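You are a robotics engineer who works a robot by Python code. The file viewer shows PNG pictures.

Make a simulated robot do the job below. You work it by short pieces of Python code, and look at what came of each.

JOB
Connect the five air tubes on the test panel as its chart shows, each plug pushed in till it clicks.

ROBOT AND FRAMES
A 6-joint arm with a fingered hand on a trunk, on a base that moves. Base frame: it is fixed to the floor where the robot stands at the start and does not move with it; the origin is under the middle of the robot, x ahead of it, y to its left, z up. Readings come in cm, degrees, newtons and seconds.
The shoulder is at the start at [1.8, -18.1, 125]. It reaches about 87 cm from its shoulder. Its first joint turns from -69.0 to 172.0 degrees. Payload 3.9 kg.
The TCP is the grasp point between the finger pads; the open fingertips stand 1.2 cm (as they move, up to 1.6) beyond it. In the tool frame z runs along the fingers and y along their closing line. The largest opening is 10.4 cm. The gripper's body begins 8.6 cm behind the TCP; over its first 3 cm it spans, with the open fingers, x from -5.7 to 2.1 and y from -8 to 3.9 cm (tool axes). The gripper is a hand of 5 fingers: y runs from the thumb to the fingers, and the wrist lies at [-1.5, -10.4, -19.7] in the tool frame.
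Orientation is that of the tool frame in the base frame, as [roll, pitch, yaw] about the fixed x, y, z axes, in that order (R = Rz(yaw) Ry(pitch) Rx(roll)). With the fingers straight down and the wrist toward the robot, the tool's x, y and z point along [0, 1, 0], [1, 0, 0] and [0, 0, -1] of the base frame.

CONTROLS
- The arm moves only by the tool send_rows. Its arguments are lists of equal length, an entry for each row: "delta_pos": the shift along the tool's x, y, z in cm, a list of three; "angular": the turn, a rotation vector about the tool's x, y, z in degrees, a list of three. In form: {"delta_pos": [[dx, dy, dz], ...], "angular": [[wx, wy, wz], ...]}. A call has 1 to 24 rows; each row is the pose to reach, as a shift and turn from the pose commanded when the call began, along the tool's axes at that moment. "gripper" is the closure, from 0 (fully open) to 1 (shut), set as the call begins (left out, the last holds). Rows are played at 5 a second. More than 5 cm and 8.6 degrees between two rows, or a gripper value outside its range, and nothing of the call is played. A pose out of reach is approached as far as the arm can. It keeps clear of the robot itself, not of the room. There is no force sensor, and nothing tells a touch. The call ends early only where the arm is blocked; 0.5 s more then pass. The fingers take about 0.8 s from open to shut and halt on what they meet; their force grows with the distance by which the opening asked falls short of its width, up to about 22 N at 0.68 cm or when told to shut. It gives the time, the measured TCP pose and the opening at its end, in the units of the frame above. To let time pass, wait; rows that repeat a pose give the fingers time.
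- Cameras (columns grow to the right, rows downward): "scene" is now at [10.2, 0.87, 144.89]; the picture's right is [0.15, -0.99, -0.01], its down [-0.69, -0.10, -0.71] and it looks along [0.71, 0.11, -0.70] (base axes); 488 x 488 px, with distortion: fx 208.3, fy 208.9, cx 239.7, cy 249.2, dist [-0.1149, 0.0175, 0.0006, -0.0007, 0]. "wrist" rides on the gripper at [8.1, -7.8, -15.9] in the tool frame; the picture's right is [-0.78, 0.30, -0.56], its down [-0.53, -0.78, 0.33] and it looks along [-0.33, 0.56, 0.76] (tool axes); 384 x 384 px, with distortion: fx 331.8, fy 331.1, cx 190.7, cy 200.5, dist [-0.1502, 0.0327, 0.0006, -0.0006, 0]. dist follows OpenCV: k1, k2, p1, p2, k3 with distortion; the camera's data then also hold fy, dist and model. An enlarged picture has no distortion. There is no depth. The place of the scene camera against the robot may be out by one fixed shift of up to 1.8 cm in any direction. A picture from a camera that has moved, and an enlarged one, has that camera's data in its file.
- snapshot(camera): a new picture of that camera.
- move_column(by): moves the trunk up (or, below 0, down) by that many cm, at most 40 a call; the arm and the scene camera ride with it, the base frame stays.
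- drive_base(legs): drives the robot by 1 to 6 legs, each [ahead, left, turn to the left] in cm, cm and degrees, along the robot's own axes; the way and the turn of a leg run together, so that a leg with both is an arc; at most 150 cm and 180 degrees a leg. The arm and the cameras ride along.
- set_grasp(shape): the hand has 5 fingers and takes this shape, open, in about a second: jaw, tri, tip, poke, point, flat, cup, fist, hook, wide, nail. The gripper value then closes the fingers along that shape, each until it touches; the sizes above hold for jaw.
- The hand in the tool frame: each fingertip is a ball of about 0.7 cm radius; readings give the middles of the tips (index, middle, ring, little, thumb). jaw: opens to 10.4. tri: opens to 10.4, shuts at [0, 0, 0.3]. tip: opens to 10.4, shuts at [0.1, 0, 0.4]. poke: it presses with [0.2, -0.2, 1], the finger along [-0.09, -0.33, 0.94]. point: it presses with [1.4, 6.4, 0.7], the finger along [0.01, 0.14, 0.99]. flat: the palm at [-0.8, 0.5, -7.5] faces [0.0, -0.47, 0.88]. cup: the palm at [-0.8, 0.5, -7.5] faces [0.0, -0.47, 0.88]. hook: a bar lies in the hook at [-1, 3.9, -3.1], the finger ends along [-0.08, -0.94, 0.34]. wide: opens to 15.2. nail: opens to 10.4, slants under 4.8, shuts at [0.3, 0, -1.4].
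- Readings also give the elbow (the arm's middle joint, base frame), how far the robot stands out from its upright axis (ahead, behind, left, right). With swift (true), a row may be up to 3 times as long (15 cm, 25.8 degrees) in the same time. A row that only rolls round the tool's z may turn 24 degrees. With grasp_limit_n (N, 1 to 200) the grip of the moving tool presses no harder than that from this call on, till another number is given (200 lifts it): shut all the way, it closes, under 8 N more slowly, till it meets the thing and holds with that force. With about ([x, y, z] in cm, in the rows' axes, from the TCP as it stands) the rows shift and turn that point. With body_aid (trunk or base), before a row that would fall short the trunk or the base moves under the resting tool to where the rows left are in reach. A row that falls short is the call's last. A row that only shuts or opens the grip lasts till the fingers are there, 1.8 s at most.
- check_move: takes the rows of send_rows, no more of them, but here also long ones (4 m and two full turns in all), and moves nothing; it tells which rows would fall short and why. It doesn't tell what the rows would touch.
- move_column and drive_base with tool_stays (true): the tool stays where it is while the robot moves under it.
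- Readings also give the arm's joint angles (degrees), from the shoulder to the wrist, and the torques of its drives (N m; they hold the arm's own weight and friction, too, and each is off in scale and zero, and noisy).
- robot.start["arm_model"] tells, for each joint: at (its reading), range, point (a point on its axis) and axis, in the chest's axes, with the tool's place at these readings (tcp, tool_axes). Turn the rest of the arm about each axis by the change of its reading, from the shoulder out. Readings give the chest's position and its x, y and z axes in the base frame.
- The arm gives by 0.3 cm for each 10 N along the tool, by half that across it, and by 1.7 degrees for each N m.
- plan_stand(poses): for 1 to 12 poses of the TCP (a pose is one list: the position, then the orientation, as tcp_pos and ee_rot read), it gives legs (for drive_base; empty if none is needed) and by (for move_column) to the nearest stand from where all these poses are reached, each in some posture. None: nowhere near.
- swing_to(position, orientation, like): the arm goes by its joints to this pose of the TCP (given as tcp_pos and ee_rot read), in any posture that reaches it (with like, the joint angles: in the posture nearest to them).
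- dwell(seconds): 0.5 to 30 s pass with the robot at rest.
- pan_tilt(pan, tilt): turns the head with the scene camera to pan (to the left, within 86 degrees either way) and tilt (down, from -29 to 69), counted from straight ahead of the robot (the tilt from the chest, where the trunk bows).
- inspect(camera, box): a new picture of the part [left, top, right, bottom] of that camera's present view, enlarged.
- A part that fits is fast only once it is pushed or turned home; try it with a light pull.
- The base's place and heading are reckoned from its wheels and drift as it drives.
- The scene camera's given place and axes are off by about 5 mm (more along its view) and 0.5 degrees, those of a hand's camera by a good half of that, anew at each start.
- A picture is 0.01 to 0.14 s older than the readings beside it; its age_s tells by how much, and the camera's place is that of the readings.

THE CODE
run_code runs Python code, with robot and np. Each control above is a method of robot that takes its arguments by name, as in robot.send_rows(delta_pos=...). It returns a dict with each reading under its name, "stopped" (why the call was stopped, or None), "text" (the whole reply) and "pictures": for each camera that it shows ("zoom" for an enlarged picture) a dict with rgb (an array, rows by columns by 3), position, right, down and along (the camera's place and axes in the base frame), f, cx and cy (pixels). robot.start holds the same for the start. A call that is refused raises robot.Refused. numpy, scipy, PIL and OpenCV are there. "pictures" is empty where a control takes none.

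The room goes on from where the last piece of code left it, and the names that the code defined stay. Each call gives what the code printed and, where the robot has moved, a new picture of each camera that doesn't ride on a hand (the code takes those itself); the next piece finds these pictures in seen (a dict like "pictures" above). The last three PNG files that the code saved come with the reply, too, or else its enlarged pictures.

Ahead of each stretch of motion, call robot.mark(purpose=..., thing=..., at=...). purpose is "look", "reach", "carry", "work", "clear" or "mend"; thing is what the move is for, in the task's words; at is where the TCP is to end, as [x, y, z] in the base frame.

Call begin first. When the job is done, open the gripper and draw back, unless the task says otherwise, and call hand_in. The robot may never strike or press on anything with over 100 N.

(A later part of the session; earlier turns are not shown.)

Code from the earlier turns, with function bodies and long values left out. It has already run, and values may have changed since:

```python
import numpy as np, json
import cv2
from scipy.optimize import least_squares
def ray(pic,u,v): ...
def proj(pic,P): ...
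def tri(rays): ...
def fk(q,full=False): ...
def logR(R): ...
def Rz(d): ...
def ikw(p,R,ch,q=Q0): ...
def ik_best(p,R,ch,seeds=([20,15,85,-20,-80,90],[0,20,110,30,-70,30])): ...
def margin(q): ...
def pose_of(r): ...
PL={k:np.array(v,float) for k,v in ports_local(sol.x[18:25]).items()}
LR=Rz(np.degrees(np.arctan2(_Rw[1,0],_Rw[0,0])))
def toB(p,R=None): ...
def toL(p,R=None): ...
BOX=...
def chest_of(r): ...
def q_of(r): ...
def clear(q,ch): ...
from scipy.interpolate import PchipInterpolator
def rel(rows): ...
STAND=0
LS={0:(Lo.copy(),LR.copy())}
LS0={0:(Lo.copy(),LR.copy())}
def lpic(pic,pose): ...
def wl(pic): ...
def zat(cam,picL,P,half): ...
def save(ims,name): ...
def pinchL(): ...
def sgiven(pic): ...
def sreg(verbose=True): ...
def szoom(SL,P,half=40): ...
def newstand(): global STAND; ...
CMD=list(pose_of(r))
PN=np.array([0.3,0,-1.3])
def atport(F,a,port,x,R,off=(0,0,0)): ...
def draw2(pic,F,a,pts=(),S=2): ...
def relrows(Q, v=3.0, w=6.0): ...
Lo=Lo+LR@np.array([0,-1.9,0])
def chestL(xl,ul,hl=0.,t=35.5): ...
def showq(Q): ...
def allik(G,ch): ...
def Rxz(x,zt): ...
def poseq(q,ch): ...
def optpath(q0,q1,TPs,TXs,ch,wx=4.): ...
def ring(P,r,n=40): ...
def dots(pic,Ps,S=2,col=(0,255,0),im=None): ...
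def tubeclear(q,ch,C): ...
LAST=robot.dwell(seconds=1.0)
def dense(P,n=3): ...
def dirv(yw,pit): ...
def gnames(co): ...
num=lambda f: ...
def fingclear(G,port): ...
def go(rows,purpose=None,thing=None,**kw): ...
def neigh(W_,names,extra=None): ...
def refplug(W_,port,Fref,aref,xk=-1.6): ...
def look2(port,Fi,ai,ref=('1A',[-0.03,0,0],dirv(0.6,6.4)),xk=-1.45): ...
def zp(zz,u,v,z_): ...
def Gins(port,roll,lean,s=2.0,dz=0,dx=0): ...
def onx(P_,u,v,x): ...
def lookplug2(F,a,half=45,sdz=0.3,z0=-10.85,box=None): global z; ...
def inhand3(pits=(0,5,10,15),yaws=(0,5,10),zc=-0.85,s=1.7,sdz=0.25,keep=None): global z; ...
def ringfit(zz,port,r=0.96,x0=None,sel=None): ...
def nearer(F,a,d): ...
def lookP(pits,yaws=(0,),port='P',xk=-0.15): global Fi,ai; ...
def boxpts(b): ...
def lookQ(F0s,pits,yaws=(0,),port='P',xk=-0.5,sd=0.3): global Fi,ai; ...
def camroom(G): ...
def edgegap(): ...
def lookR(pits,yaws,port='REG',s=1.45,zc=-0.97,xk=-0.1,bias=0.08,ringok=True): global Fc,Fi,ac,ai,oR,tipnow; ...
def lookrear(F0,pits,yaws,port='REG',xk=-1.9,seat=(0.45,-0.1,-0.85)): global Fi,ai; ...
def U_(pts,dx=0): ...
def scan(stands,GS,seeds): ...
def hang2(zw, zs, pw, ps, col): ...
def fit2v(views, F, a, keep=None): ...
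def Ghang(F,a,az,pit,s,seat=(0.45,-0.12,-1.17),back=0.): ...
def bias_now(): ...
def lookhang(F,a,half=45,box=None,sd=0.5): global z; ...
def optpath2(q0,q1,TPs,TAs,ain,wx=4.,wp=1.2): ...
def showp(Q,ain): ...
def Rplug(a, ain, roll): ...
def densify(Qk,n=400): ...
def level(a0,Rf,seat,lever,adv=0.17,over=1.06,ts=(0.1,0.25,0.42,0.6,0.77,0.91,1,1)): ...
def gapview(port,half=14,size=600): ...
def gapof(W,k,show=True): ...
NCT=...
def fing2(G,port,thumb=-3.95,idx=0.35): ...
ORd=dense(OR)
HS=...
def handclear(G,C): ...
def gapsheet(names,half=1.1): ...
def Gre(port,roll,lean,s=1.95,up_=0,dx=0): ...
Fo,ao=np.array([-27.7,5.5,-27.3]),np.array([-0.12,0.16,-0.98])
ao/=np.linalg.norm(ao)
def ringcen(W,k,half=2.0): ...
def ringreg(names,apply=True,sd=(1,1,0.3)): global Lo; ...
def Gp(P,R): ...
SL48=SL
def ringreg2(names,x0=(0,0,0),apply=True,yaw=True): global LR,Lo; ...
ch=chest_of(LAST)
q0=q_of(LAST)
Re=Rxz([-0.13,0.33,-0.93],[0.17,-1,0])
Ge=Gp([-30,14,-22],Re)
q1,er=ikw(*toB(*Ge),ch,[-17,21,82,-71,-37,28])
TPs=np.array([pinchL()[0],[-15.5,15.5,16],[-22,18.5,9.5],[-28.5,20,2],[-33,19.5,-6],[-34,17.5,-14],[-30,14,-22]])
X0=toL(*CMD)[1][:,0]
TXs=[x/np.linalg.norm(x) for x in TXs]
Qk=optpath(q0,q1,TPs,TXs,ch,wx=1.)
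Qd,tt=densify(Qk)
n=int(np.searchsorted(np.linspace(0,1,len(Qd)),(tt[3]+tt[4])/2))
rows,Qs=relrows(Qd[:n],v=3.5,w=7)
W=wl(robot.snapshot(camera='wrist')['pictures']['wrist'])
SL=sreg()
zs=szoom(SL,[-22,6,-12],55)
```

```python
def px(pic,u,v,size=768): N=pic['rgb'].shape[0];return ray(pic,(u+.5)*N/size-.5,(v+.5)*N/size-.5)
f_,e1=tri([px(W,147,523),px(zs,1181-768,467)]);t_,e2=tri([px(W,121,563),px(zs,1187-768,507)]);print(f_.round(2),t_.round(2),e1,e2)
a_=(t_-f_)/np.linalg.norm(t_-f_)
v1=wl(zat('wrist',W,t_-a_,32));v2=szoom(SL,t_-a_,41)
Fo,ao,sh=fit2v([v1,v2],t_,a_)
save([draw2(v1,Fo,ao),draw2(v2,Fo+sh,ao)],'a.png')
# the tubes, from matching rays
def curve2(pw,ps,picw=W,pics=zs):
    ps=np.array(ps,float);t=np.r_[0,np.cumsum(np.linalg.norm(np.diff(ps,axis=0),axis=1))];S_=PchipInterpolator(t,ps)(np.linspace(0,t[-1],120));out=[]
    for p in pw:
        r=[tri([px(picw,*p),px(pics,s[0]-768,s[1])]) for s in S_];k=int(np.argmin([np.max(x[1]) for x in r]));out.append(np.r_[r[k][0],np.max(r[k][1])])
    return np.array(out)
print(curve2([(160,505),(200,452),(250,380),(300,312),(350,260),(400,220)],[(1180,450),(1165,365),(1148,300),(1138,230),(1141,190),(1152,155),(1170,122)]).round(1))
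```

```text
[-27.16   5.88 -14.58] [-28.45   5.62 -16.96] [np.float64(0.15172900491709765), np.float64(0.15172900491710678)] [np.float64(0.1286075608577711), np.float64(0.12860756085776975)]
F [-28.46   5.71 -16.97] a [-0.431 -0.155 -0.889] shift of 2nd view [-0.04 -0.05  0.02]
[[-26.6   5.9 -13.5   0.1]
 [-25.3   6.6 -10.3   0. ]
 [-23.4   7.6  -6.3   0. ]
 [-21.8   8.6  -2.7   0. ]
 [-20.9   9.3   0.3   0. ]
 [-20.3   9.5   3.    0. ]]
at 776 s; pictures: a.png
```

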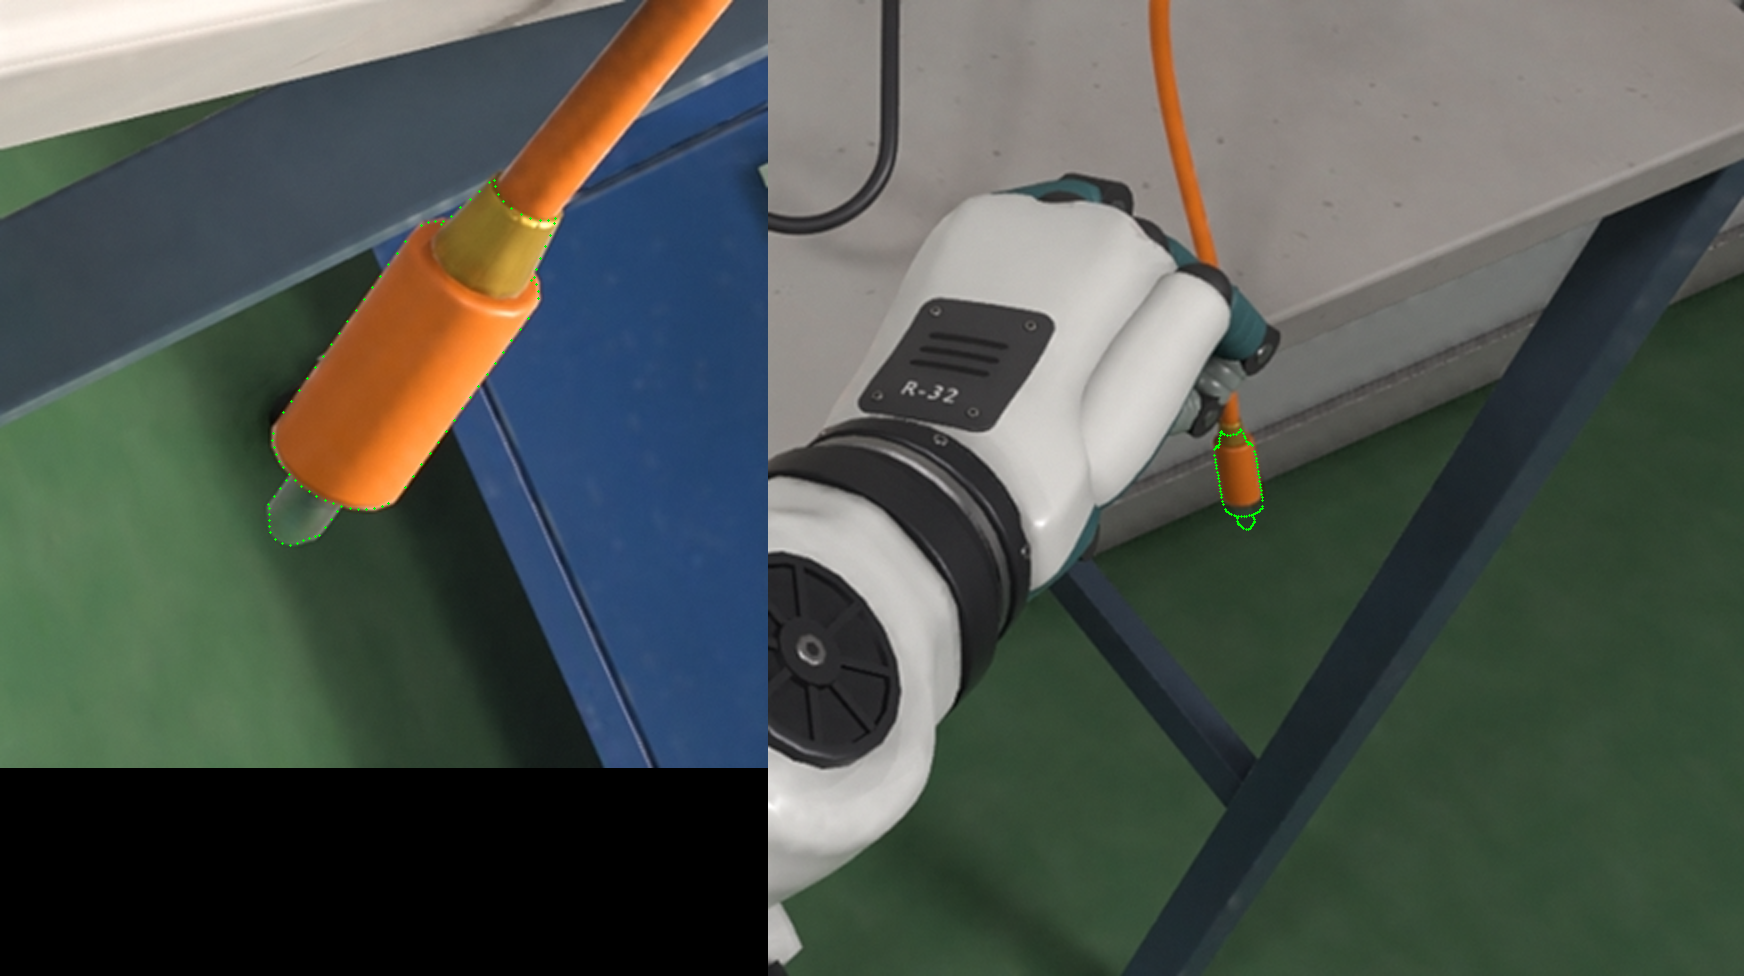

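```python
def tabclear(G,zlo=-13.6):
    P_=G[0]+HS[:,:3]@G[1].T;lo=np.array([-25.4,-23.4,zlo]);hi=np.array([5,35.4,-11.44]);d=np.linalg.norm(np.maximum(0,np.maximum(lo-P_,P_-hi)),axis=1)-HS[:,3];return round(float(d.min()),1),int(d.argmin())
qn=q_of(LAST)
for az in (-80,-70,-60,-50,-40,-30,-20):
    for pit in (8,14,22):
        G=Ghang(Fo,ao,az,pit,1.65);q,er=ikw(*toB(*G),ch,[-17,21,82,-71,-37,28]);print(az,pit,tabclear(G),tabclear(G,-16),q.round(0),round(er,2),margin(q).round(0),clear(q,ch))
v=wl(zat('wrist',W,np.array([-25.4,9,-12.5]),60));E=[[-25.4,u,zz_] for u in np.arange(0,20,0.7) for zz_ in(-11.44,-13.44,-15.4)];save([dots(v,E)],'a.png')
```

```text
-80 8 (-1.1, 6) (-1.1, 5) [-13.  29.  84. -53. -42. -11.] 0.01 52.0 (np.float64(0.6), 'knuckle', 'table')
-80 14 (-1.1, 6) (-1.1, 5) [-12.  29.  88. -43. -46. -17.] 0.0 52.0 (np.float64(-0.2), 'knuckle', 'table')
-80 22 (-1.1, 6) (-1.1, 4) [-10.  30.  91. -31. -51. -23.] 0.0 53.0 (np.float64(-1.1), 'knuckle', 'table')
-70 8 (-1.1, 7) (-1.1, 7) [-18.  35.  88. -46. -35. -12.] 0.0 48.0 (np.float64(0.9), 'knuckle', 'table')
-70 14 (-1.1, 6) (-1.1, 6) [-17.  35.  92. -34. -39. -20.] 0.0 49.0 (np.float64(0.3), 'knuckle', 'table')
-70 22 (-1.1, 5) (-1.1, 5) [-15.  36.  95. -21. -46. -27.] 0.01 49.0 (np.float64(-0.2), 'knuckle', 'table')
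-60 8 (-0.8, 3) (-0.8, 1) [-23.  41.  90. -40. -27. -11.] 0.01 43.0 (np.float64(1.0), 'little', 'table')
-60 14 (-0.8, 2) (-0.8, 1) [-22.  41.  94. -25. -32. -22.] 0.0 44.0 (np.float64(1.0), 'little', 'table')
-60 22 (-1.1, 6) (-1.1, 6) [-20.  43.  98. -10. -40. -29.] 0.0 46.0 (np.float64(0.8), 'knuckle', 'table')
-50 8 (-0.8, 2) (-0.8, 2) [-28.  49.  89. -41. -17.  -3.] 0.01 38.0 (np.float64(1.1), 'little', 'table')
-50 14 (-0.8, 2) (-0.8, 1) [-27.  49.  95. -18. -24. -22.] 0.0 39.0 (np.float64(1.0), 'little', 'table')
-50 22 (-0.8, 2) (-0.8, 1) [-25.  51.  99.   0. -32. -32.] 0.0 41.0 (np.float64(1.0), 'little', 'table')
-40 8 (-0.8, 2) (-0.8, 2) [-32.  65.  83. -96.  -6.  69.] 0.01 34.0 (np.float64(1.6), 'little', 'table')
-40 14 (-0.8, 2) (-0.8, 2) [-31.  56.  94. -12. -13. -21.] 0.0 35.0 (np.float64(1.2), 'little', 'table')
-40 22 (-0.8, 2) (-0.8, 2) [-30.  59.  99.  12. -22. -36.] 0.0 36.0 (np.float64(1.2), 'little', 'table')
-30 8 (-0.2, 2) (-0.2, 2) [-33.  58.  87. -12.   5. -24.] 1.49 33.0 (np.float64(2.3), 'little', 'table')
-30 14 (-0.6, 2) (-0.6, 2) [-34.  62.  86. -26.   4.  -2.] 0.01 32.0 (np.float64(1.6), 'little', 'table')
-30 22 (-0.8, 2) (-0.8, 2) [-35.  68.  99.  32. -12. -49.] 0.01 31.0 (np.float64(1.3), 'little', 'table')
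-20 8 (0.5, 2) (0.5, 2) [-33.  61.  81. -14.  19. -20.] 0.01 33.0 (np.float64(2.6), 'little', 'table')
-20 14 (0.0, 3) (0.0, 3) [-32.  64.  79. -28.  20.  -1.] 0.0 34.0 (np.float64(2.1), 'little', 'table')
-20 22 (-0.5, 2) (-0.5, 2) [ -38.   83.   98.  105.   -7. -109.] 0.01 28.0 (np.float64(1.5), 'little', 'table')
at 776 s; pictures: a.png
```

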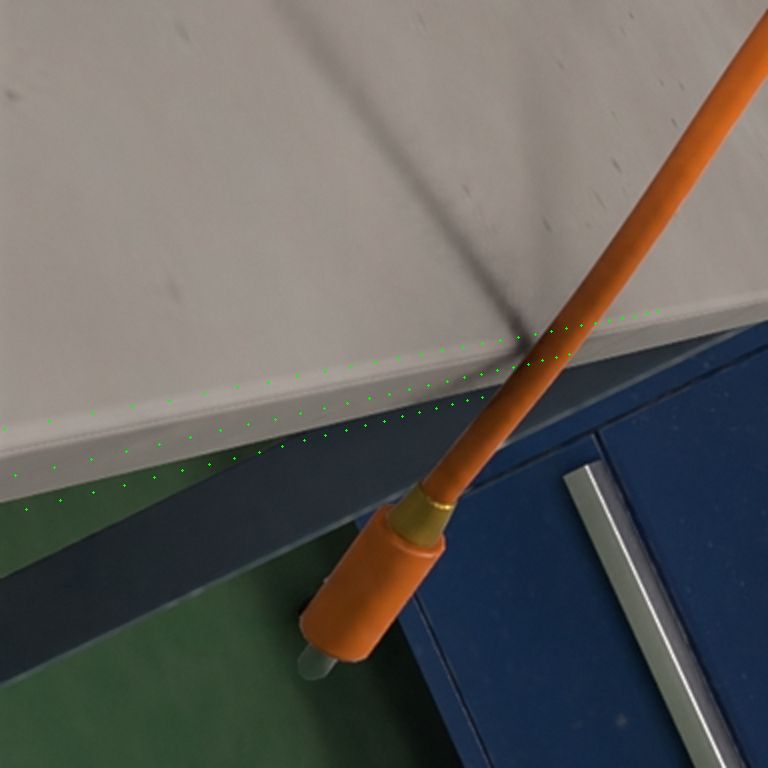

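```python
BOX['table']=(np.array([-25.7,-23.4,-15.4]),np.array([5.8,35.4,-11.4]))
def tabclear(G,zlo=-14.2,hs=None):
    hs=HS2 if hs is None else hs
    P_=G[0]+hs[:,:3]@G[1].T;lo=np.array([-25.7,-23.4,zlo]);hi=np.array([5,35.4,-11.44]);d=np.linalg.norm(np.maximum(0,np.maximum(lo-P_,P_-hi)),axis=1)-hs[:,3];return round(float(d.min()),1),int(d.argmin())
HS2=np.r_[HS,[[0.3,1.75,-1.35,0.7],[0.3,-1.7,-1.5,0.7],[-1.2,1.3,-3.2,0.8],[-2.8,1,-3.7,0.8],[-4.1,0.5,-4.5,0.8]]]
for az in (-20,-10,0,10,20):
    print(az,[tabclear(Ghang(Fo,ao,az,pit,1.65)) for pit in (0,8,14,20)])
for st in [(-66,60,0,35.5),(-66,60,0,25),(-66,60,0,15),(-66,48,0,35.5),(-66,48,0,25),(-66,48,0,15),(-66,40,0,25),(-72,48,0,25),(-76,40,0,25)]:
    c_=chestL(*st);s=str(st)
    for az in (-15,0,15):
        G=Ghang(Fo,ao,az,10,1.65);q,er=ik_best(*toB(*G),c_,seeds=([-25,45,95,-10,-30,-20],[-32,64,79,-28,20,-1]));s+=f'\n    {az} {q.round(0).astype(int).tolist()} e{er:.1f} m{margin(q):.0f}'
    print(s)
print(robot.start['arm_model'])
```

```text
-20 [(0.7, 2), (0.2, 2), (-0.3, 2), (-0.7, 2)]
-10 [(1.4, 2), (0.8, 2), (0.4, 2), (-0.0, 2)]
0 [(1.6, 8), (1.5, 2), (1.0, 3), (0.5, 3)]
10 [(1.0, 8), (0.9, 8), (0.9, 8), (0.8, 8)]
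20 [(0.5, 8), (0.5, 8), (0.4, 8), (0.3, 8)]
(-66, 60, 0, 35.5)
    -15 [-27, 60, 74, -30, 30, -6] e0.0 m39
    0 [-11, 56, 53, -45, 61, -3] e0.0 m33
    15 [22, 51, 15, -72, 95, -15] e0.0 m-5
(-66, 60, 0, 25)
    -15 [-47, 83, 88, 18, 20, -30] e11.3 m19
    0 [-49, 91, 75, 18, 53, -28] e4.4 m17
    15 [-47, 91, 65, 7, 72, -22] e0.0 m19
(-66, 60, 0, 15)
    -15 [1, 75, 62, -43, 62, 24] e14.3 m42
    0 [-24, 81, 77, -28, 45, 17] e20.3 m42
    15 [-31, 92, 72, -4, 66, -4] e12.5 m35
(-66, 48, 0, 35.5)
    -15 [-35, 58, 112, 46, -12, -82] e0.0 m31
    0 [-28, 73, 100, 134, -25, -156] e0.0 m16
    15 [-10, 52, 64, -55, 69, 4] e0.0 m44
(-66, 48, 0, 25)
    -15 [-40, 76, 112, -38, -12, 15] e6.8 m26
    0 [-43, 86, 98, 8, 28, -24] e7.3 m23
    15 [-42, 87, 91, -7, 43, -10] e6.0 m24
(-66, 48, 0, 15)
    -15 [-24, 56, 144, -10, -42, -33] e14.4 m0
    0 [-20, 95, 108, -82, 15, 86] e18.8 m36
    15 [-19, 90, 89, -21, 59, 16] e11.2 m47
(-66, 40, 0, 25)
    -15 [-43, 73, 128, -26, -21, -1] e3.6 m16
    0 [-45, 81, 115, -14, 3, -8] e7.6 m21
    15 [-39, 83, 103, -22, 30, 4] e6.5 m27
(-72, 48, 0, 25)
    -15 [-35, 80, 108, -14, -4, -2] e3.0 m31
    0 [-28, 79, 94, -26, 28, 8] e2.7 m38
    15 [-43, 96, 88, 9, 49, -20] e0.0 m23
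(-76, 40, 0, 25)
    -15 [-8, 49, 126, 38, -44, -73] e0.0 m18
    0 [-38, 111, 121, 99, 15, -92] e0.0 m23
    15 [-49, 112, 102, 38, 37, -39] e0.0 m17
{'at': [36.69, 85.9, 0.0, 116.01, 85.3, -90.04, 25.83], 'range': [[-66.0, 170.0], [-23.0, 147.0], [0.0, 0.0], [2.0, 144.0], [-164.0, 164.0], [-115.0, 115.0], [-172.0, 172.0]], 'point': [[3.96, -10.65, 0.15], [3.96, -17.62, 0.18], [4.38, -27.53, -0.35], [7.77, -50.63, 0.2], [15.74, -49.04, 6.27], [32.3, -45.53, 19.55], [35.74, -45.56, 15.26]], 'axis': [[-0.0001, -1.0, 0.004], [-0.8017, -0.0023, -0.5977], [0.0, 0.0, 0.0], [-0.5962, -0.0682, 0.8], [0.7018, 0.4396, 0.5605], [0.3397, -0.8982, 0.279], [0.6256, -0.0057, -0.7802]], 'slides': [False, False, False, False, False, False, False], 'tcp': [43.33, -44.17, 0.14], 'tool_axes': [[0.0003, 1.0, -0.0071], [0.9995, -0.0001, 0.0301], [0.0301, -0.0071, -0.9995]]}
at 776 s; pictures: none, as the robot has not moved
```

```python
def optpath3(q0,q1,TPs,TAs,ain,wx=4.,wp=1.2,sing=22,Qi=None):
    n=len(TPs);Qi=np.linspace(q0,q1,n) if Qi is None else Qi
    def f(x):
        Q=np.r_[[q0],x.reshape(-1,6),[q1]];r=[(np.diff(Q,axis=0)/25).ravel(),(np.diff(Q,2,axis=0)/12).ravel()]
        for q,P_,A_ in list(zip(Q,TPs,TAs))[1:-1]:
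            p,R=poseq(q,ch);r+=[(p-P_)/wp,(R@ain-A_)*wx,[max(0,abs(q[4])-102)/2,max(0,q[2]-122)/2,max(0,q[1]-65)/5,max(0,-q[1]-3)/3,max(0,abs(q[3])-155)/2,max(0,sing-abs(q[4]))/5,max(0,abs(q[5])-155)/2]]
        return np.concatenate(r)
    s=least_squares(f,Qi[1:-1].ravel(),x_scale=10,max_nfev=80);print('cost %.1f'%s.cost);return np.r_[[q0],s.x.reshape(-1,6),[q1]]
nrm=lambda v:np.array(v,float)/np.linalg.norm(v)
ain=dirv(0,10);Fin=np.array([0.45,-0.12,-1.1])+1.65*ain
Gg=Ghang(Fo,ao,-12,10,1.65);qg,er=ikw(*toB(*Gg),ch,[-27,60,74,-30,30,-6]);print(qg.round(0),er,tabclear(Gg),(Gg[1].T@ao).round(2))
Gend=atport(Fin,ain,'NO',-2.0,Rplug(dirv(17,27),ain,-10));qe,er=ikw(*toB(*Gend),ch,[45,10,85,-32,-88,73]);print(qe.round(0),er,(Gend[0]+Gend[1]@PN).round(1))
TPs=np.array([Gg[0]+Gg[1]@PN,[-31,10,-13],[-32,16,-9],[-30.5,22,-3.5],[-26,26,2.5],[-19.5,27,7.5],[-12.5,24.5,10.5],[-7.5,21,12],Gend[0]+Gend[1]@PN])
TAs=[nrm(a) for a in [ao,(-0.52,0.15,-0.84),(-0.55,0.45,-0.65),(-0.45,0.8,-0.3),(-0.15,0.97,0.12),(0.25,0.88,0.38),(0.6,0.62,0.48),(0.78,0.38,0.48),dirv(17,27)]]
print('through');Q1=optpath3(qg,qe,TPs,TAs,ain,wx=6,sing=0);showp(Q1,ain)
qf=qe+[0,0,0,180,0,-180];qf[4]*=-1
print('round');Q2=optpath3(qg,qf,TPs,TAs,ain,wx=6,sing=22);showp(Q2,ain)
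```

```text
[-27.  61.  71. -29.  35.  -7.] 0.0023373035598511405 (0.5, 2) [ 0.98 -0.    0.17]
[ 39.  14.  92. -26. -81.  78.] 0.00678079145747495 [-4.4 19.2 12.9]
through
cost 40.2
   [-28.   6. -15.] dir [-160.  -63.] toolz [ 0.8 -0.3 -0.5] cam [-47.   2. -12.] [-27.  61.  71. -29.  35.  -7.] (np.float64(2.6), 'little', 'table')
   [-29.  10. -15.] dir [172. -59.] toolz [ 0.5 -0.6 -0.6] cam [-48.  15. -10.] [-41.  66.  96. -34.  -9.  21.] (np.float64(2.7), 'little', 'table')
   [-31.  17. -11.] dir [123. -62.] toolz [ 0.4 -0.7 -0.6] cam [-47.  27.  -8.] [-48.  67. 114. -39. -36.  46.] (np.float64(5.4), 'pip', 'table')
   [-29.  23.  -5.] dir [ 86. -40.] toolz [ 0.5 -0.4 -0.8] cam [-44.  35.  -1.] [-44.  62. 123. -44. -41.  71.] (np.float64(10.4), 'pip', 'table')
   [-24.  27.   1.] dir [73. -8.] toolz [ 0.7 -0.1 -0.7] cam [-39.  38.   7.] [-31.  49. 124. -45. -36.  90.] (np.float64(13.7), 'thumb', 'table')
   [-19.  27.   7.] dir [66. 18.] toolz [ 0.8  0.  -0.5] cam [-34.  38.  13.] [-14.  33. 122. -42. -35.  95.] (np.float64(18.2), 'flange', 'table')
   [-13.  24.  10.] dir [51. 33.] toolz [ 0.9 -0.  -0.5] cam [-26.  36.  18.] [  5.  20. 114. -37. -45.  91.] (np.float64(13.2), 'pip', 'nest')
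   [-8. 21. 12.] dir [32. 34.] toolz [ 0.8 -0.1 -0.6] cam [-17.  34.  23.] [ 23.  15. 104. -32. -63.  84.] (np.float64(7.9), 'pip', 'nest')
   [-4. 19. 13.] dir [17. 27.] toolz [ 0.6 -0.1 -0.8] cam [-9. 30. 28.] [ 39.  14.  92. -26. -81.  78.] (np.float64(4.4), 'pip', 'nest')
round
cost 18.1
   [-28.   6. -15.] dir [-160.  -63.] toolz [ 0.8 -0.3 -0.5] cam [-47.   2. -12.] [-27.  61.  71. -29.  35.  -7.] (np.float64(2.6), 'little', 'table')
   [-31.  10. -13.] dir [159. -59.] toolz [ 0.8 -0.1 -0.7] cam [-49.   5. -10.] [-36.  67.  75. -11.  47.  -1.] (np.float64(6.6), 'little', 'table')
   [-32.  16.  -9.] dir [129. -44.] toolz [ 0.8  0.2 -0.6] cam [-51.  11.  -9.] [-43.  67.  85.   9.  54.   2.] (np.float64(10.1), 'little', 'table')
   [-30.  22.  -4.] dir [107. -20.] toolz [ 0.9  0.3 -0.4] cam [-49.  21.  -7.] [-43.  60. 101.  30.  52.   1.] (np.float64(10.9), 'thumb', 'table')
   [-26.  26.   3.] dir [90.  4.] toolz [ 1.   0.2 -0.2] cam [-44.  32.  -2.] [-33.  46. 117.  54.  43. -12.] (np.float64(11.9), 'thumb', 'table')
   [-20.  26.   8.] dir [77. 21.] toolz [ 1. -0. -0.] cam [-35.  38.   3.] [-16.  30. 122.  78.  38. -36.] (np.float64(9.0), 'wrist', 'table')
   [-13.  24.  11.] dir [57. 32.] toolz [ 0.9 -0.3 -0.1] cam [-24.  40.   9.] [  3.  21. 118. 101.  46. -64.] (np.float64(6.8), 'wrist', 'table')
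   [-7. 21. 12.] dir [31. 36.] toolz [ 0.8 -0.5 -0.3] cam [-14.  38.  17.] [ 21.  19. 109. 124.  64. -87.] (np.float64(8.4), 'pip', 'nest')
   [ 0. 29.  7.] dir [17. 27.] toolz [ 0.6 -0.1 -0.8] cam [-5. 40. 22.] [  39.   14.   92.  154.   81. -102.] (np.float64(0.7), 'pip', 'knob')
at 776 s; pictures: none, as the robot has not moved
```

```python
def jac(q):
    p,R,pts,axs=fk(q,True);P_=p+R@PN;return np.r_[np.cross(axs,P_-pts).T/30,np.array(axs).T]
def cond(q): J=jac(q);return round(float(np.sign(np.linalg.det(J))*np.linalg.svd(J)[1][-1]),3)
print('now',cond(q_of(LAST)),'through',[cond(q) for q in Q1],'round',[cond(q) for q in Q2])
for az in (-80,-60,-40,-30,-20,-12,0):
    G=Ghang(Fo,ao,az,10,1.65);sol={}
    for sd in ([-17,21,82,-71,-37,28],[-27,60,74,-30,30,-6],[-35,58,112,46,-12,-82],[-28,73,100,134,-25,-156],[-28,73,100,-134,-25,100],[-28,73,100,90,-25,-120],[-28,73,100,-100,25,70]):
        q,er=ikw(*toB(*G),ch,sd)
        if er<0.05: sol[tuple((q/3).round(0))]=q
    print(az,[(q.round(0).astype(int).tolist(),cond(q)) for q in sol.values()])
q,er=ikw(*toB(*Gend),ch,qf);print(q.round(0),er,cond(q),clear(q,ch))
for nm,G in (('ins',Gre('NO',-10,22)),):
    q2,er=ikw(*toB(*G),ch,q);print(q2.round(0),er,cond(q2),clear(q2,ch))
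print(robot.check_move(**rel([toB(*Ghang(Fo,ao,-12,10,1.65,back=4))]))['text'][:900])
```

```text
now -0.413 through [0.151, -0.009, -0.043, -0.045, -0.076, -0.135, -0.274, -0.393, -0.445] round [0.151, 0.098, 0.08, 0.104, 0.144, 0.177, 0.252, 0.353, 0.454]
-80 [([-13, 29, 85, -50, -43, -13], -0.273)]
-60 [([-22, 41, 92, -35, -29, -15], -0.179)]
-40 [([-32, 64, 83, -85, -5, 58], -0.028), ([-32, 64, 83, -86, -5, 60], -0.029), ([-32, 65, 83, -86, -5, 60], -0.03)]
-30 [([-38, 81, 99, 143, 9, -155], 0.043), ([-34, 79, 86, -159, -5, 145], -0.043)]
-20 [([-32, 62, 80, -19, 19, -14], 0.09)]
-12 [([-27, 61, 71, -29, 35, -7], 0.151)]
0 [([-12, 58, 53, -43, 61, -4], 0.183), ([-15, 70, 72, 141, -51, -168], -0.18)]
[  39.   35.  100.  164.   89. -102.] 6.246174904328302 0.39 (np.float64(4.1), 'pip', 'plugNC')
[  56.   21.   82.  152.  103. -112.] 0.00401193156389534 0.415 (np.float64(2.1), 'pip', 'nest')
would fall short: row 1 (row 1: the arm can't take that pose from this posture; short by 7.0 cm and 54.0 degrees; the last pose is in reach with the trunk moved by 5.0 cm; with body_aid the robot looks for a place from which the rows are in reach)
fingertips at the last pose, as now bent (base frame): [[37.9, 19.1, 83.7], [35.5, 18.6, 87.0], [35.7, 18.7, 88.8], [35.8, 19.0, 90.1], [36.8, 16.1, 84.7]]
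at 776 s; pictures: scene
```

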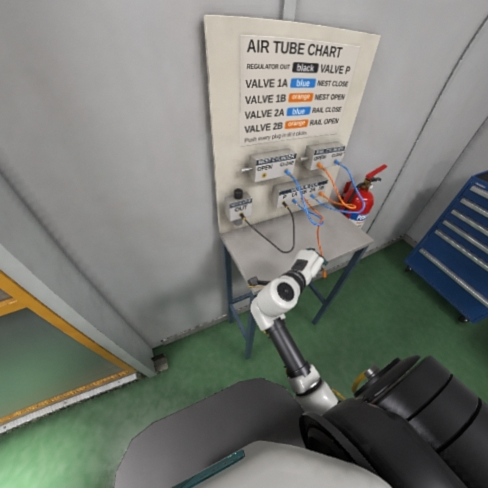

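```python
import itertools,time
t0=time.time();res=[]
Gins_=Gre('NO',-12,22)
for xl,ul,hl in itertools.product((-66,-72,-78,-84),(12,20,28,36,44),(-20,0,20,40)):
    best=None
    for t in (25,31,37,43):
        c_=chestL(xl,ul,hl,t)
        for az in (-15,):
            G=Ghang(Fo,ao,az,8,1.65)
            for sd in ([-20,30,110,0,-50,-40],[-10,40,120,50,-50,-80]):
                q,er=ikw(*toB(*G),c_,sd)
                if er<0.05 and cond(q)<0:
                    sc=min(-cond(q)*100,margin(q))
                    if best is None or sc>best[0]: best=(sc,t,q)
                    break
    if best is None or best[0]<12: continue
    b2=None
    for t in (28,35.5,43):
        c_=chestL(xl,ul,hl,t);q,er=ikw(*toB(*Gins_),c_,[56,6,68,-41,-93,78])
        if er<0.05 and (b2 is None or margin(q)>b2[0]): b2=(margin(q).round(0),t,q.round(0).astype(int).tolist())
    print(xl,ul,hl,'t',best[1],best[2].round(0).astype(int).tolist(),cond(best[2]),'m',margin(best[2]).round(0),'| NO',b2)
print(time.time()-t0)
```

```text
-66 12 40 t 37 [-42, -8, 123, -37, -27, -48] -0.161 m 15.0 | NO None
-66 20 20 t 43 [-33, -2, 114, -2, -24, -86] -0.306 m 21.0 | NO (np.float64(6.0), 43, [51, -17, 55, -66, -106, 109])
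-66 20 40 t 43 [-49, 18, 105, -73, -22, 17] -0.12 m 17.0 | NO None
-66 28 0 t 43 [-22, 3, 112, 28, -37, -116] -0.346 m 26.0 | NO None
-66 28 20 t 43 [-39, 16, 110, -9, -14, -59] -0.146 m 27.0 | NO (np.float64(10.0), 43, [45, -10, 68, -63, -105, 99])
-66 36 -20 t 43 [-5, 1, 101, 42, -53, -136] -0.365 m 24.0 | NO None
-66 36 0 t 43 [-23, 20, 109, 40, -30, -110] -0.278 m 35.0 | NO (np.float64(1.0), 43, [50, -22, 56, -66, -93, 98])
-66 44 -20 t 37 [-1, 16, 106, 51, -57, -127] -0.351 m 38.0 | NO None
-66 44 0 t 37 [-30, 45, 114, 44, -20, -91] -0.199 m 30.0 | NO (np.float64(10.0), 43, [48, -13, 62, -60, -91, 92])
-72 12 40 t 37 [-34, 4, 119, -31, -35, -42] -0.235 m 25.0 | NO (np.float64(5.0), 43, [59, 1, 42, -53, -110, 119])
-72 20 20 t 43 [-24, 2, 108, -1, -27, -82] -0.322 m 25.0 | NO (np.float64(9.0), 43, [65, -13, 29, -58, -100, 120])
-72 20 40 t 37 [-48, 29, 116, -46, -31, -1] -0.142 m 18.0 | NO (np.float64(3.0), 43, [49, 9, 61, -51, -112, 109])
-72 28 0 t 37 [-12, 2, 116, 23, -49, -109] -0.382 m 25.0 | NO None
-72 28 20 t 37 [-34, 26, 118, -3, -27, -56] -0.249 m 26.0 | NO (np.float64(15.0), 43, [56, -6, 48, -57, -100, 108])
-72 28 40 t 43 [-54, 43, 97, -79, -26, 50] -0.158 m 12.0 | NO (np.float64(1.0), 43, [41, 18, 73, -43, -114, 104])
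-72 36 -20 t 43 [5, -2, 90, 39, -53, -137] -0.37 m 21.0 | NO None
-72 36 0 t 37 [-14, 22, 113, 35, -41, -102] -0.338 m 31.0 | NO (np.float64(5.0), 43, [66, -18, 26, -60, -87, 112])
-72 44 -20 t 31 [11, 12, 108, 45, -66, -120] -0.38 m 35.0 | NO None
-72 44 0 t 37 [-16, 38, 107, 51, -31, -102] -0.246 m 37.0 | NO (np.float64(12.0), 43, [62, -11, 36, -56, -84, 103])
-78 12 20 t 43 [-9, -8, 97, -8, -30, -85] -0.284 m 15.0 | NO None
-78 12 40 t 37 [-26, 13, 114, -25, -38, -39] -0.281 m 30.0 | NO (np.float64(4.0), 28, [86, 5, 27, -55, -111, 111])
-78 20 20 t 37 [-15, 8, 113, 2, -40, -79] -0.407 m 31.0 | NO None
-78 20 40 t 37 [-41, 36, 112, -36, -32, -4] -0.157 m 25.0 | NO (np.float64(13.0), 43, [61, 11, 37, -48, -102, 116])
-78 28 0 t 31 [1, 2, 118, 20, -60, -104] -0.374 m 25.0 | NO None
-78 28 20 t 37 [-23, 27, 112, 7, -31, -64] -0.351 m 32.0 | NO (np.float64(12.0), 28, [84, -3, 32, -56, -103, 102])
-78 28 40 t 43 [-46, 46, 91, -74, -21, 49] -0.122 m 20.0 | NO (np.float64(11.0), 43, [52, 19, 53, -42, -104, 109])
-78 36 -20 t 43 [15, -5, 77, 38, -50, -139] -0.347 m 18.0 | NO None
-78 36 0 t 37 [-2, 18, 103, 36, -45, -106] -0.35 m 41.0 | NO None
-78 36 20 t 43 [-25, 34, 96, 17, -13, -67] -0.166 m 41.0 | NO (np.float64(18.0), 35.5, [70, 4, 38, -51, -95, 102])
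-78 44 -20 t 25 [24, 8, 107, 40, -75, -116] -0.397 m 31.0 | NO None
-78 44 0 t 31 [-4, 41, 109, 49, -40, -95] -0.296 m 35.0 | NO None
-84 12 20 t 43 [0, -4, 87, -5, -31, -83] -0.277 m 19.0 | NO None
-84 12 40 t 37 [-19, 20, 107, -18, -39, -39] -0.311 m 37.0 | NO None
-84 20 0 t 43 [10, -10, 80, 15, -37, -115] -0.335 m 13.0 | NO None
-84 20 20 t 37 [-5, 10, 104, 6, -41, -80] -0.395 m 33.0 | NO None
-84 20 40 t 37 [-32, 39, 105, -25, -30, -11] -0.176 m 34.0 | NO None
-84 28 0 t 25 [16, 2, 117, 19, -70, -101] -0.366 m 25.0 | NO None
-84 28 20 t 37 [-12, 26, 104, 15, -33, -72] -0.355 m 40.0 | NO None
-84 36 -20 t 43 [28, -6, 59, 39, -45, -142] -0.27 m 17.0 | NO None
-84 36 0 t 31 [10, 18, 104, 34, -54, -102] -0.383 m 40.0 | NO None
-84 36 20 t 37 [-19, 42, 100, 23, -22, -65] -0.222 m 44.0 | NO None
-84 36 40 t 43 [-47, 61, 75, -104, -19, 97] -0.137 m 19.0 | NO (np.float64(19.0), 35.5, [66, 29, 39, -40, -96, 102])
-84 44 -20 t 25 [34, 3, 94, 36, -73, -120] -0.44 m 26.0 | NO None
-84 44 0 t 31 [10, 32, 98, 50, -48, -105] -0.329 m 46.0 | NO None
-84 44 40 t 43 [-52, 66, 65, -123, -26, 123] -0.159 m 14.0 | NO (np.float64(21.0), 35.5, [61, 37, 45, -33, -94, 98])
10.975771188735962
at 776 s; pictures: none, as the robot has not moved
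```

```python
for xl,ul,hl in [(-66,60,0),(-66,60,-15),(-66,60,-25),(-66,60,-35),(-66,52,-10),(-66,52,-20),(-68,48,0),(-68,48,-10),(-66,48,0),(-68,50,0)]:
    s=f'{xl} {ul} {hl}'
    for t in (35.5,40,44):
        c_=chestL(xl,ul,hl,t);s+=f'\n   t{t}'
        for az in (-20,-10):
            G=Ghang(Fo,ao,az,8,1.65);q,er=ikw(*toB(*G),c_,[-5,30,106,55,-50,-120]);s+=f' | {q.round(0).astype(int).tolist()} e{er:.1f} m{margin(q):.0f} c{cond(q)}'
        q,er=ikw(*toB(*Gins_),c_,[56,6,68,-41,-93,78]);s+=f' | NO {q.round(0).astype(int).tolist()} e{er:.1f} m{margin(q):.0f}'
    print(s)
```

```text
-66 60 0
   t35.5 | [-38, 70, 99, 65, 2, -91] e1.0 m28 c-0.023 | [-26, 74, 81, 153, -31, -172] e1.1 m0 c-0.136 | NO [56, 6, 68, -43, -92, 78] e0.0 m23
   t40 | [-23, 62, 85, 126, -17, -158] e0.0 m14 c-0.087 | [-17, 62, 75, 133, -36, -168] e0.0 m4 c-0.222 | NO [51, 5, 66, -43, -88, 82] e0.0 m27
   t44 | [-16, 53, 77, 119, -24, -161] e0.0 m11 c-0.131 | [-9, 53, 65, 125, -42, -171] e0.0 m1 c-0.22 | NO [48, 5, 63, -43, -84, 86] e0.0 m28
-66 60 -15
   t35.5 | [1, 43, 90, 78, -42, -132] e0.0 m40 c-0.247 | [8, 45, 81, 92, -55, -145] e0.0 m27 c-0.278 | NO [65, -11, 48, -50, -82, 83] e0.0 m12
   t40 | [5, 38, 81, 81, -43, -142] e0.0 m30 c-0.239 | [12, 39, 70, 92, -57, -154] e0.0 m18 c-0.25 | NO [61, -11, 45, -51, -78, 87] e0.0 m12
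   t44 | [8, 34, 70, 84, -44, -153] e0.0 m19 c-0.22 | [17, 35, 57, 92, -58, -164] e0.0 m8 c-0.2 | NO [58, -11, 41, -52, -74, 91] e0.0 m12
-66 60 -25
   t35.5 | [16, 27, 83, 67, -57, -139] e0.0 m33 c-0.317 | [23, 29, 73, 77, -68, -148] e0.0 m24 c-0.292 | NO [73, -21, 30, -53, -75, 90] e0.0 m2
   t40 | [18, 24, 72, 70, -55, -148] e0.0 m24 c-0.278 | [26, 26, 60, 78, -66, -158] e0.0 m14 c-0.232 | NO [70, -20, 25, -55, -71, 95] e0.0 m3
   t44 | [22, 22, 60, 73, -52, -159] e0.0 m13 c-0.223 | [32, 23, 43, 79, -65, -171] e0.0 m1 c-0.132 | NO [69, -19, 17, -57, -66, 101] e0.0 m-3
-66 60 -35
   t35.5 | [28, 13, 73, 59, -65, -147] e0.0 m25 c-0.324 | [35, 15, 61, 66, -75, -155] e0.0 m17 c-0.254 | NO [89, -23, 2, -53, -63, 105] e9.2 m-18
   t40 | [30, 12, 61, 62, -61, -156] e0.0 m16 c-0.255 | [40, 14, 44, 68, -70, -167] e0.0 m5 c-0.149 | NO [87, -23, 2, -57, -58, 111] e12.6 m-18
   t44 | [35, 12, 44, 67, -56, -168] e0.0 m4 c-0.154 | [44, 13, 30, 70, -67, -172] e6.1 m0 c-0.058 | NO [81, -23, 2, -59, -59, 110] e20.5 m-18
-66 52 -10
   t35.5 | [-13, 43, 106, 60, -32, -111] e0.0 m38 c-0.23 | [-10, 50, 101, 87, -38, -130] e0.0 m42 c-0.219 | NO [60, -15, 57, -56, -89, 83] e0.0 m8
   t40 | [-10, 37, 98, 65, -33, -123] e0.0 m46 c-0.222 | [-7, 42, 92, 87, -42, -139] e0.0 m33 c-0.237 | NO [56, -15, 55, -56, -85, 88] e0.0 m8
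   t44 | [-7, 32, 89, 70, -33, -134] e0.0 m38 c-0.209 | [-3, 37, 83, 88, -44, -148] e0.0 m24 c-0.239 | NO [53, -14, 51, -57, -81, 92] e0.0 m9
-66 52 -20
   t35.5 | [2, 26, 101, 57, -51, -125] e0.0 m43 c-0.323 | [6, 31, 95, 73, -59, -134] e0.0 m38 c-0.331 | NO [66, -23, 43, -58, -84, 89] e1.7 m0
   t40 | [3, 23, 92, 60, -48, -134] e0.0 m38 c-0.303 | [8, 27, 86, 74, -58, -143] e0.0 m29 c-0.313 | NO [62, -23, 40, -60, -79, 93] e1.0 m0
   t44 | [5, 21, 83, 64, -46, -142] e0.0 m30 c-0.276 | [10, 25, 76, 76, -56, -152] e0.0 m20 c-0.284 | NO [59, -23, 35, -61, -76, 98] e0.0 m0
-68 48 0
   t35.5 | [-28, 48, 110, 36, -18, -80] e0.0 m34 c-0.184 | [-29, 62, 109, 81, -14, -113] e0.0 m35 c-0.094 | NO [59, -8, 61, -55, -94, 85] e0.0 m15
   t40 | [-23, 41, 103, 48, -20, -100] e0.0 m41 c-0.185 | [-22, 51, 101, 87, -23, -128] e0.0 m43 c-0.136 | NO [54, -8, 59, -55, -91, 89] e0.0 m15
   t44 | [-19, 36, 96, 58, -21, -115] e0.0 m47 c-0.165 | [-17, 44, 92, 90, -28, -139] e0.0 m33 c-0.158 | NO [51, -8, 56, -55, -87, 94] e0.0 m15
-68 48 -10
   t35.5 | [-10, 33, 108, 50, -39, -109] e0.0 m36 c-0.29 | [-7, 41, 104, 73, -43, -122] e0.0 m40 c-0.259 | NO [64, -19, 48, -58, -89, 90] e0.0 m4
   t40 | [-8, 28, 100, 54, -37, -119] e0.0 m44 c-0.268 | [-5, 35, 96, 75, -44, -132] e0.0 m40 c-0.261 | NO [60, -18, 45, -59, -85, 94] e0.0 m5
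   t44 | [-6, 25, 92, 58, -35, -129] e0.0 m43 c-0.243 | [-2, 31, 87, 77, -44, -142] e0.0 m30 c-0.254 | NO [57, -18, 41, -59, -81, 99] e0.0 m5
-66 48 0
   t35.5 | [-33, 51, 111, 28, -13, -71] e0.0 m33 c-0.141 | [-36, 67, 111, 81, -6, -110] e0.0 m30 c-0.051 | NO [55, -9, 68, -56, -96, 82] e0.0 m14
   t40 | [-28, 42, 105, 45, -17, -96] e0.0 m38 c-0.169 | [-27, 54, 103, 90, -18, -129] e0.0 m39 c-0.105 | NO [51, -9, 66, -56, -92, 86] e0.0 m14
   t44 | [-23, 37, 98, 57, -18, -113] e0.0 m43 c-0.151 | [-21, 46, 94, 94, -25, -141] e0.0 m31 c-0.138 | NO [47, -9, 63, -56, -89, 91] e0.0 m14
-68 50 0
   t35.5 | [-29, 52, 108, 40, -15, -81] e0.0 m36 c-0.151 | [-29, 67, 106, 99, -13, -127] e0.0 m37 c-0.062 | NO [58, -6, 62, -53, -94, 84] e0.0 m17
   t40 | [-23, 44, 101, 55, -18, -103] e0.0 m43 c-0.158 | [-21, 54, 97, 97, -23, -136] e0.0 m36 c-0.128 | NO [54, -6, 60, -53, -90, 88] e0.0 m17
   t44 | [-19, 39, 94, 65, -20, -119] e0.0 m47 c-0.145 | [-16, 46, 88, 98, -29, -145] e0.0 m27 c-0.16 | NO [51, -6, 56, -53, -86, 93] e0.0 m17
at 776 s; pictures: none, as the robot has not moved
```

```python
def optpath3(q0,q1,TPs,TAs,ain,wx=4.,wp=1.2,sing=22,Qi=None,q2min=-3,cmin=0.2):
    n=len(TPs);Qi=np.linspace(q0,q1,n) if Qi is None else Qi
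    def cnd(q): J=jac(q);return -np.sign(np.linalg.det(J))*np.linalg.svd(J,compute_uv=False)[-1]
    def f(x):
        Q=np.r_[[q0],x.reshape(-1,6),[q1]];r=[(np.diff(Q,axis=0)/25).ravel(),(np.diff(Q,2,axis=0)/12).ravel()]
        for q,P_,A_ in list(zip(Q,TPs,TAs))[1:-1]:
            p,R=poseq(q,ch);r+=[(p-P_)/wp,(R@ain-A_)*wx,[max(0,abs(q[4])-102)/2,max(0,q[2]-124)/2,max(0,q[1]-65)/5,max(0,q2min-q[1])/2,max(0,abs(q[3])-155)/2,max(0,cmin-cnd(q))*30,max(0,abs(q[5])-155)/2]]
        return np.concatenate(r)
    s=least_squares(f,Qi[1:-1].ravel(),x_scale=10,max_nfev=60);print('cost %.1f'%s.cost);return np.r_[[q0],s.x.reshape(-1,6),[q1]]
Gg=Ghang(Fo,ao,-15,9,1.65);print(tabclear(Gg));TPs[0]=Gg[0]+Gg[1]@PN
for hl in (-15,):
    ch=chestL(-66,60,hl,35.5)
    qg,er=ikw(*toB(*Gg),ch,[5,43,86,85,-50,-138]);qe,er2=ikw(*toB(*Gend),ch,[45,-5,85,-42,-80,73]);print(qg.round(0),er,cond(qg),qe.round(0),er2)
    Q1=optpath3(qg,qe,TPs,TAs,ain,wx=6,q2min=-14);showp(Q1,ain);print([cond(q) for q in Q1])
ch=chest_of(LAST)
```

```text
(0.4, 2)
[   5.   44.   86.   85.  -49. -137.] 0.012093362006392723 -0.269 [ 48.  -8.  77. -37. -70.  72.] 0.01818323721802625
cost 12.4
   [-28.   6. -15.] dir [-159.  -64.] toolz [ 0.8 -0.4 -0.5] cam [-47.   3. -12.] [   5.   44.   86.   85.  -49. -137.] (np.float64(2.5), 'little', 'table')
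   [-31.  10. -13.] dir [167. -51.] toolz [ 0.6 -0.3 -0.7] cam [-49.   9.  -6.] [  -1.   48.  100.   76.  -54. -100.] (np.float64(5.3), 'little', 'table')
   [-32.  16.  -9.] dir [145. -35.] toolz [ 0.3 -0.2 -0.9] cam [-48.  17.   2.] [ -1.  49. 113.  68. -62. -63.] (np.float64(8.2), 'pip', 'table')
   [-30.  22.  -4.] dir [121. -18.] toolz [ 0.2 -0.  -1. ] cam [-44.  25.  10.] [  4.  43. 122.  61. -71. -26.] (np.float64(12.1), 'pip', 'table')
   [-26.  26.   2.] dir [98.  2.] toolz [ 0.2  0.2 -1. ] cam [-38.  29.  17.] [ 13.  32. 124.  52. -79.   6.] (np.float64(17.0), 'little', 'table')
   [-19.  27.   7.] dir [75. 20.] toolz [ 0.3  0.4 -0.8] cam [-31.  30.  23.] [ 22.  18. 120.  36. -82.  30.] (np.float64(16.4), 'pip', 'plugREG')
   [-13.  24.  10.] dir [49. 32.] toolz [ 0.5  0.4 -0.7] cam [-23.  29.  27.] [ 32.   6. 109.  14. -81.  47.] (np.float64(10.7), 'pip', 'nest')
   [-8. 21. 12.] dir [28. 32.] toolz [ 0.6  0.2 -0.7] cam [-16.  28.  28.] [ 41.  -2.  94. -11. -77.  61.] (np.float64(6.6), 'pip', 'plugNC')
   [-4. 19. 13.] dir [17. 27.] toolz [ 0.6 -0.1 -0.8] cam [-9. 30. 28.] [ 48.  -8.  77. -37. -70.  72.] (np.float64(4.4), 'pip', 'nest')
[-0.269, -0.308, -0.258, -0.238, -0.265, -0.319, -0.403, -0.468, -0.417]
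at 776 s; pictures: none, as the robot has not moved
```

```python
for h in (-5,-10,-15): c_=chestL(-66,60,h,35.5);print(h,clear(q_of(LAST),c_),poseq(q_of(LAST),c_)[0].round(1))
robot.mark(purpose='reach',thing='hanging plug of the orange tube from valve 1B',at=toB(poseq(q_of(LAST),chestL(-66,60,-15,35.5))[0]).round(1).tolist())
r=robot.drive_base(legs=[[0,0,-15]]);LAST=r;CMD=list(pose_of(r));newstand();ch=chest_of(LAST);print(r['robot x, y, heading'],r['stopped'],pinchL()[0].round(1))
s=robot.snapshot(camera='scene')['pictures']['scene'];L0=lpic(s,sgiven(s));ims=[]
for cen in ([0,22,7],[0,-3,7]):
    zz=lpic(zat('scene',L0,np.array(cen,float),42),sgiven(s));ims.append(dots(zz,np.concatenate([ring(PL[k],0.96,16) for k in PL])))
save(ims,'a.png')
W=wl(robot.snapshot(camera='wrist')['pictures']['wrist']);save([cv2.resize(W['rgb'],(768,768))],'b.png')
```

```text
-5 (np.float64(11.6), 'cam', 'table') [-34.6  15.8  -0.8]
-10 (np.float64(12.7), 'cam', 'table') [-38.6  13.3  -0.8]
-15 (np.float64(14.2), 'cam', 'table') [-42.8  11.1  -0.8]
[8.64, 74.6, -21.2] None [-42.6  11.5  -1.5]
at 778 s; pictures: scene, a.png, b.png
```

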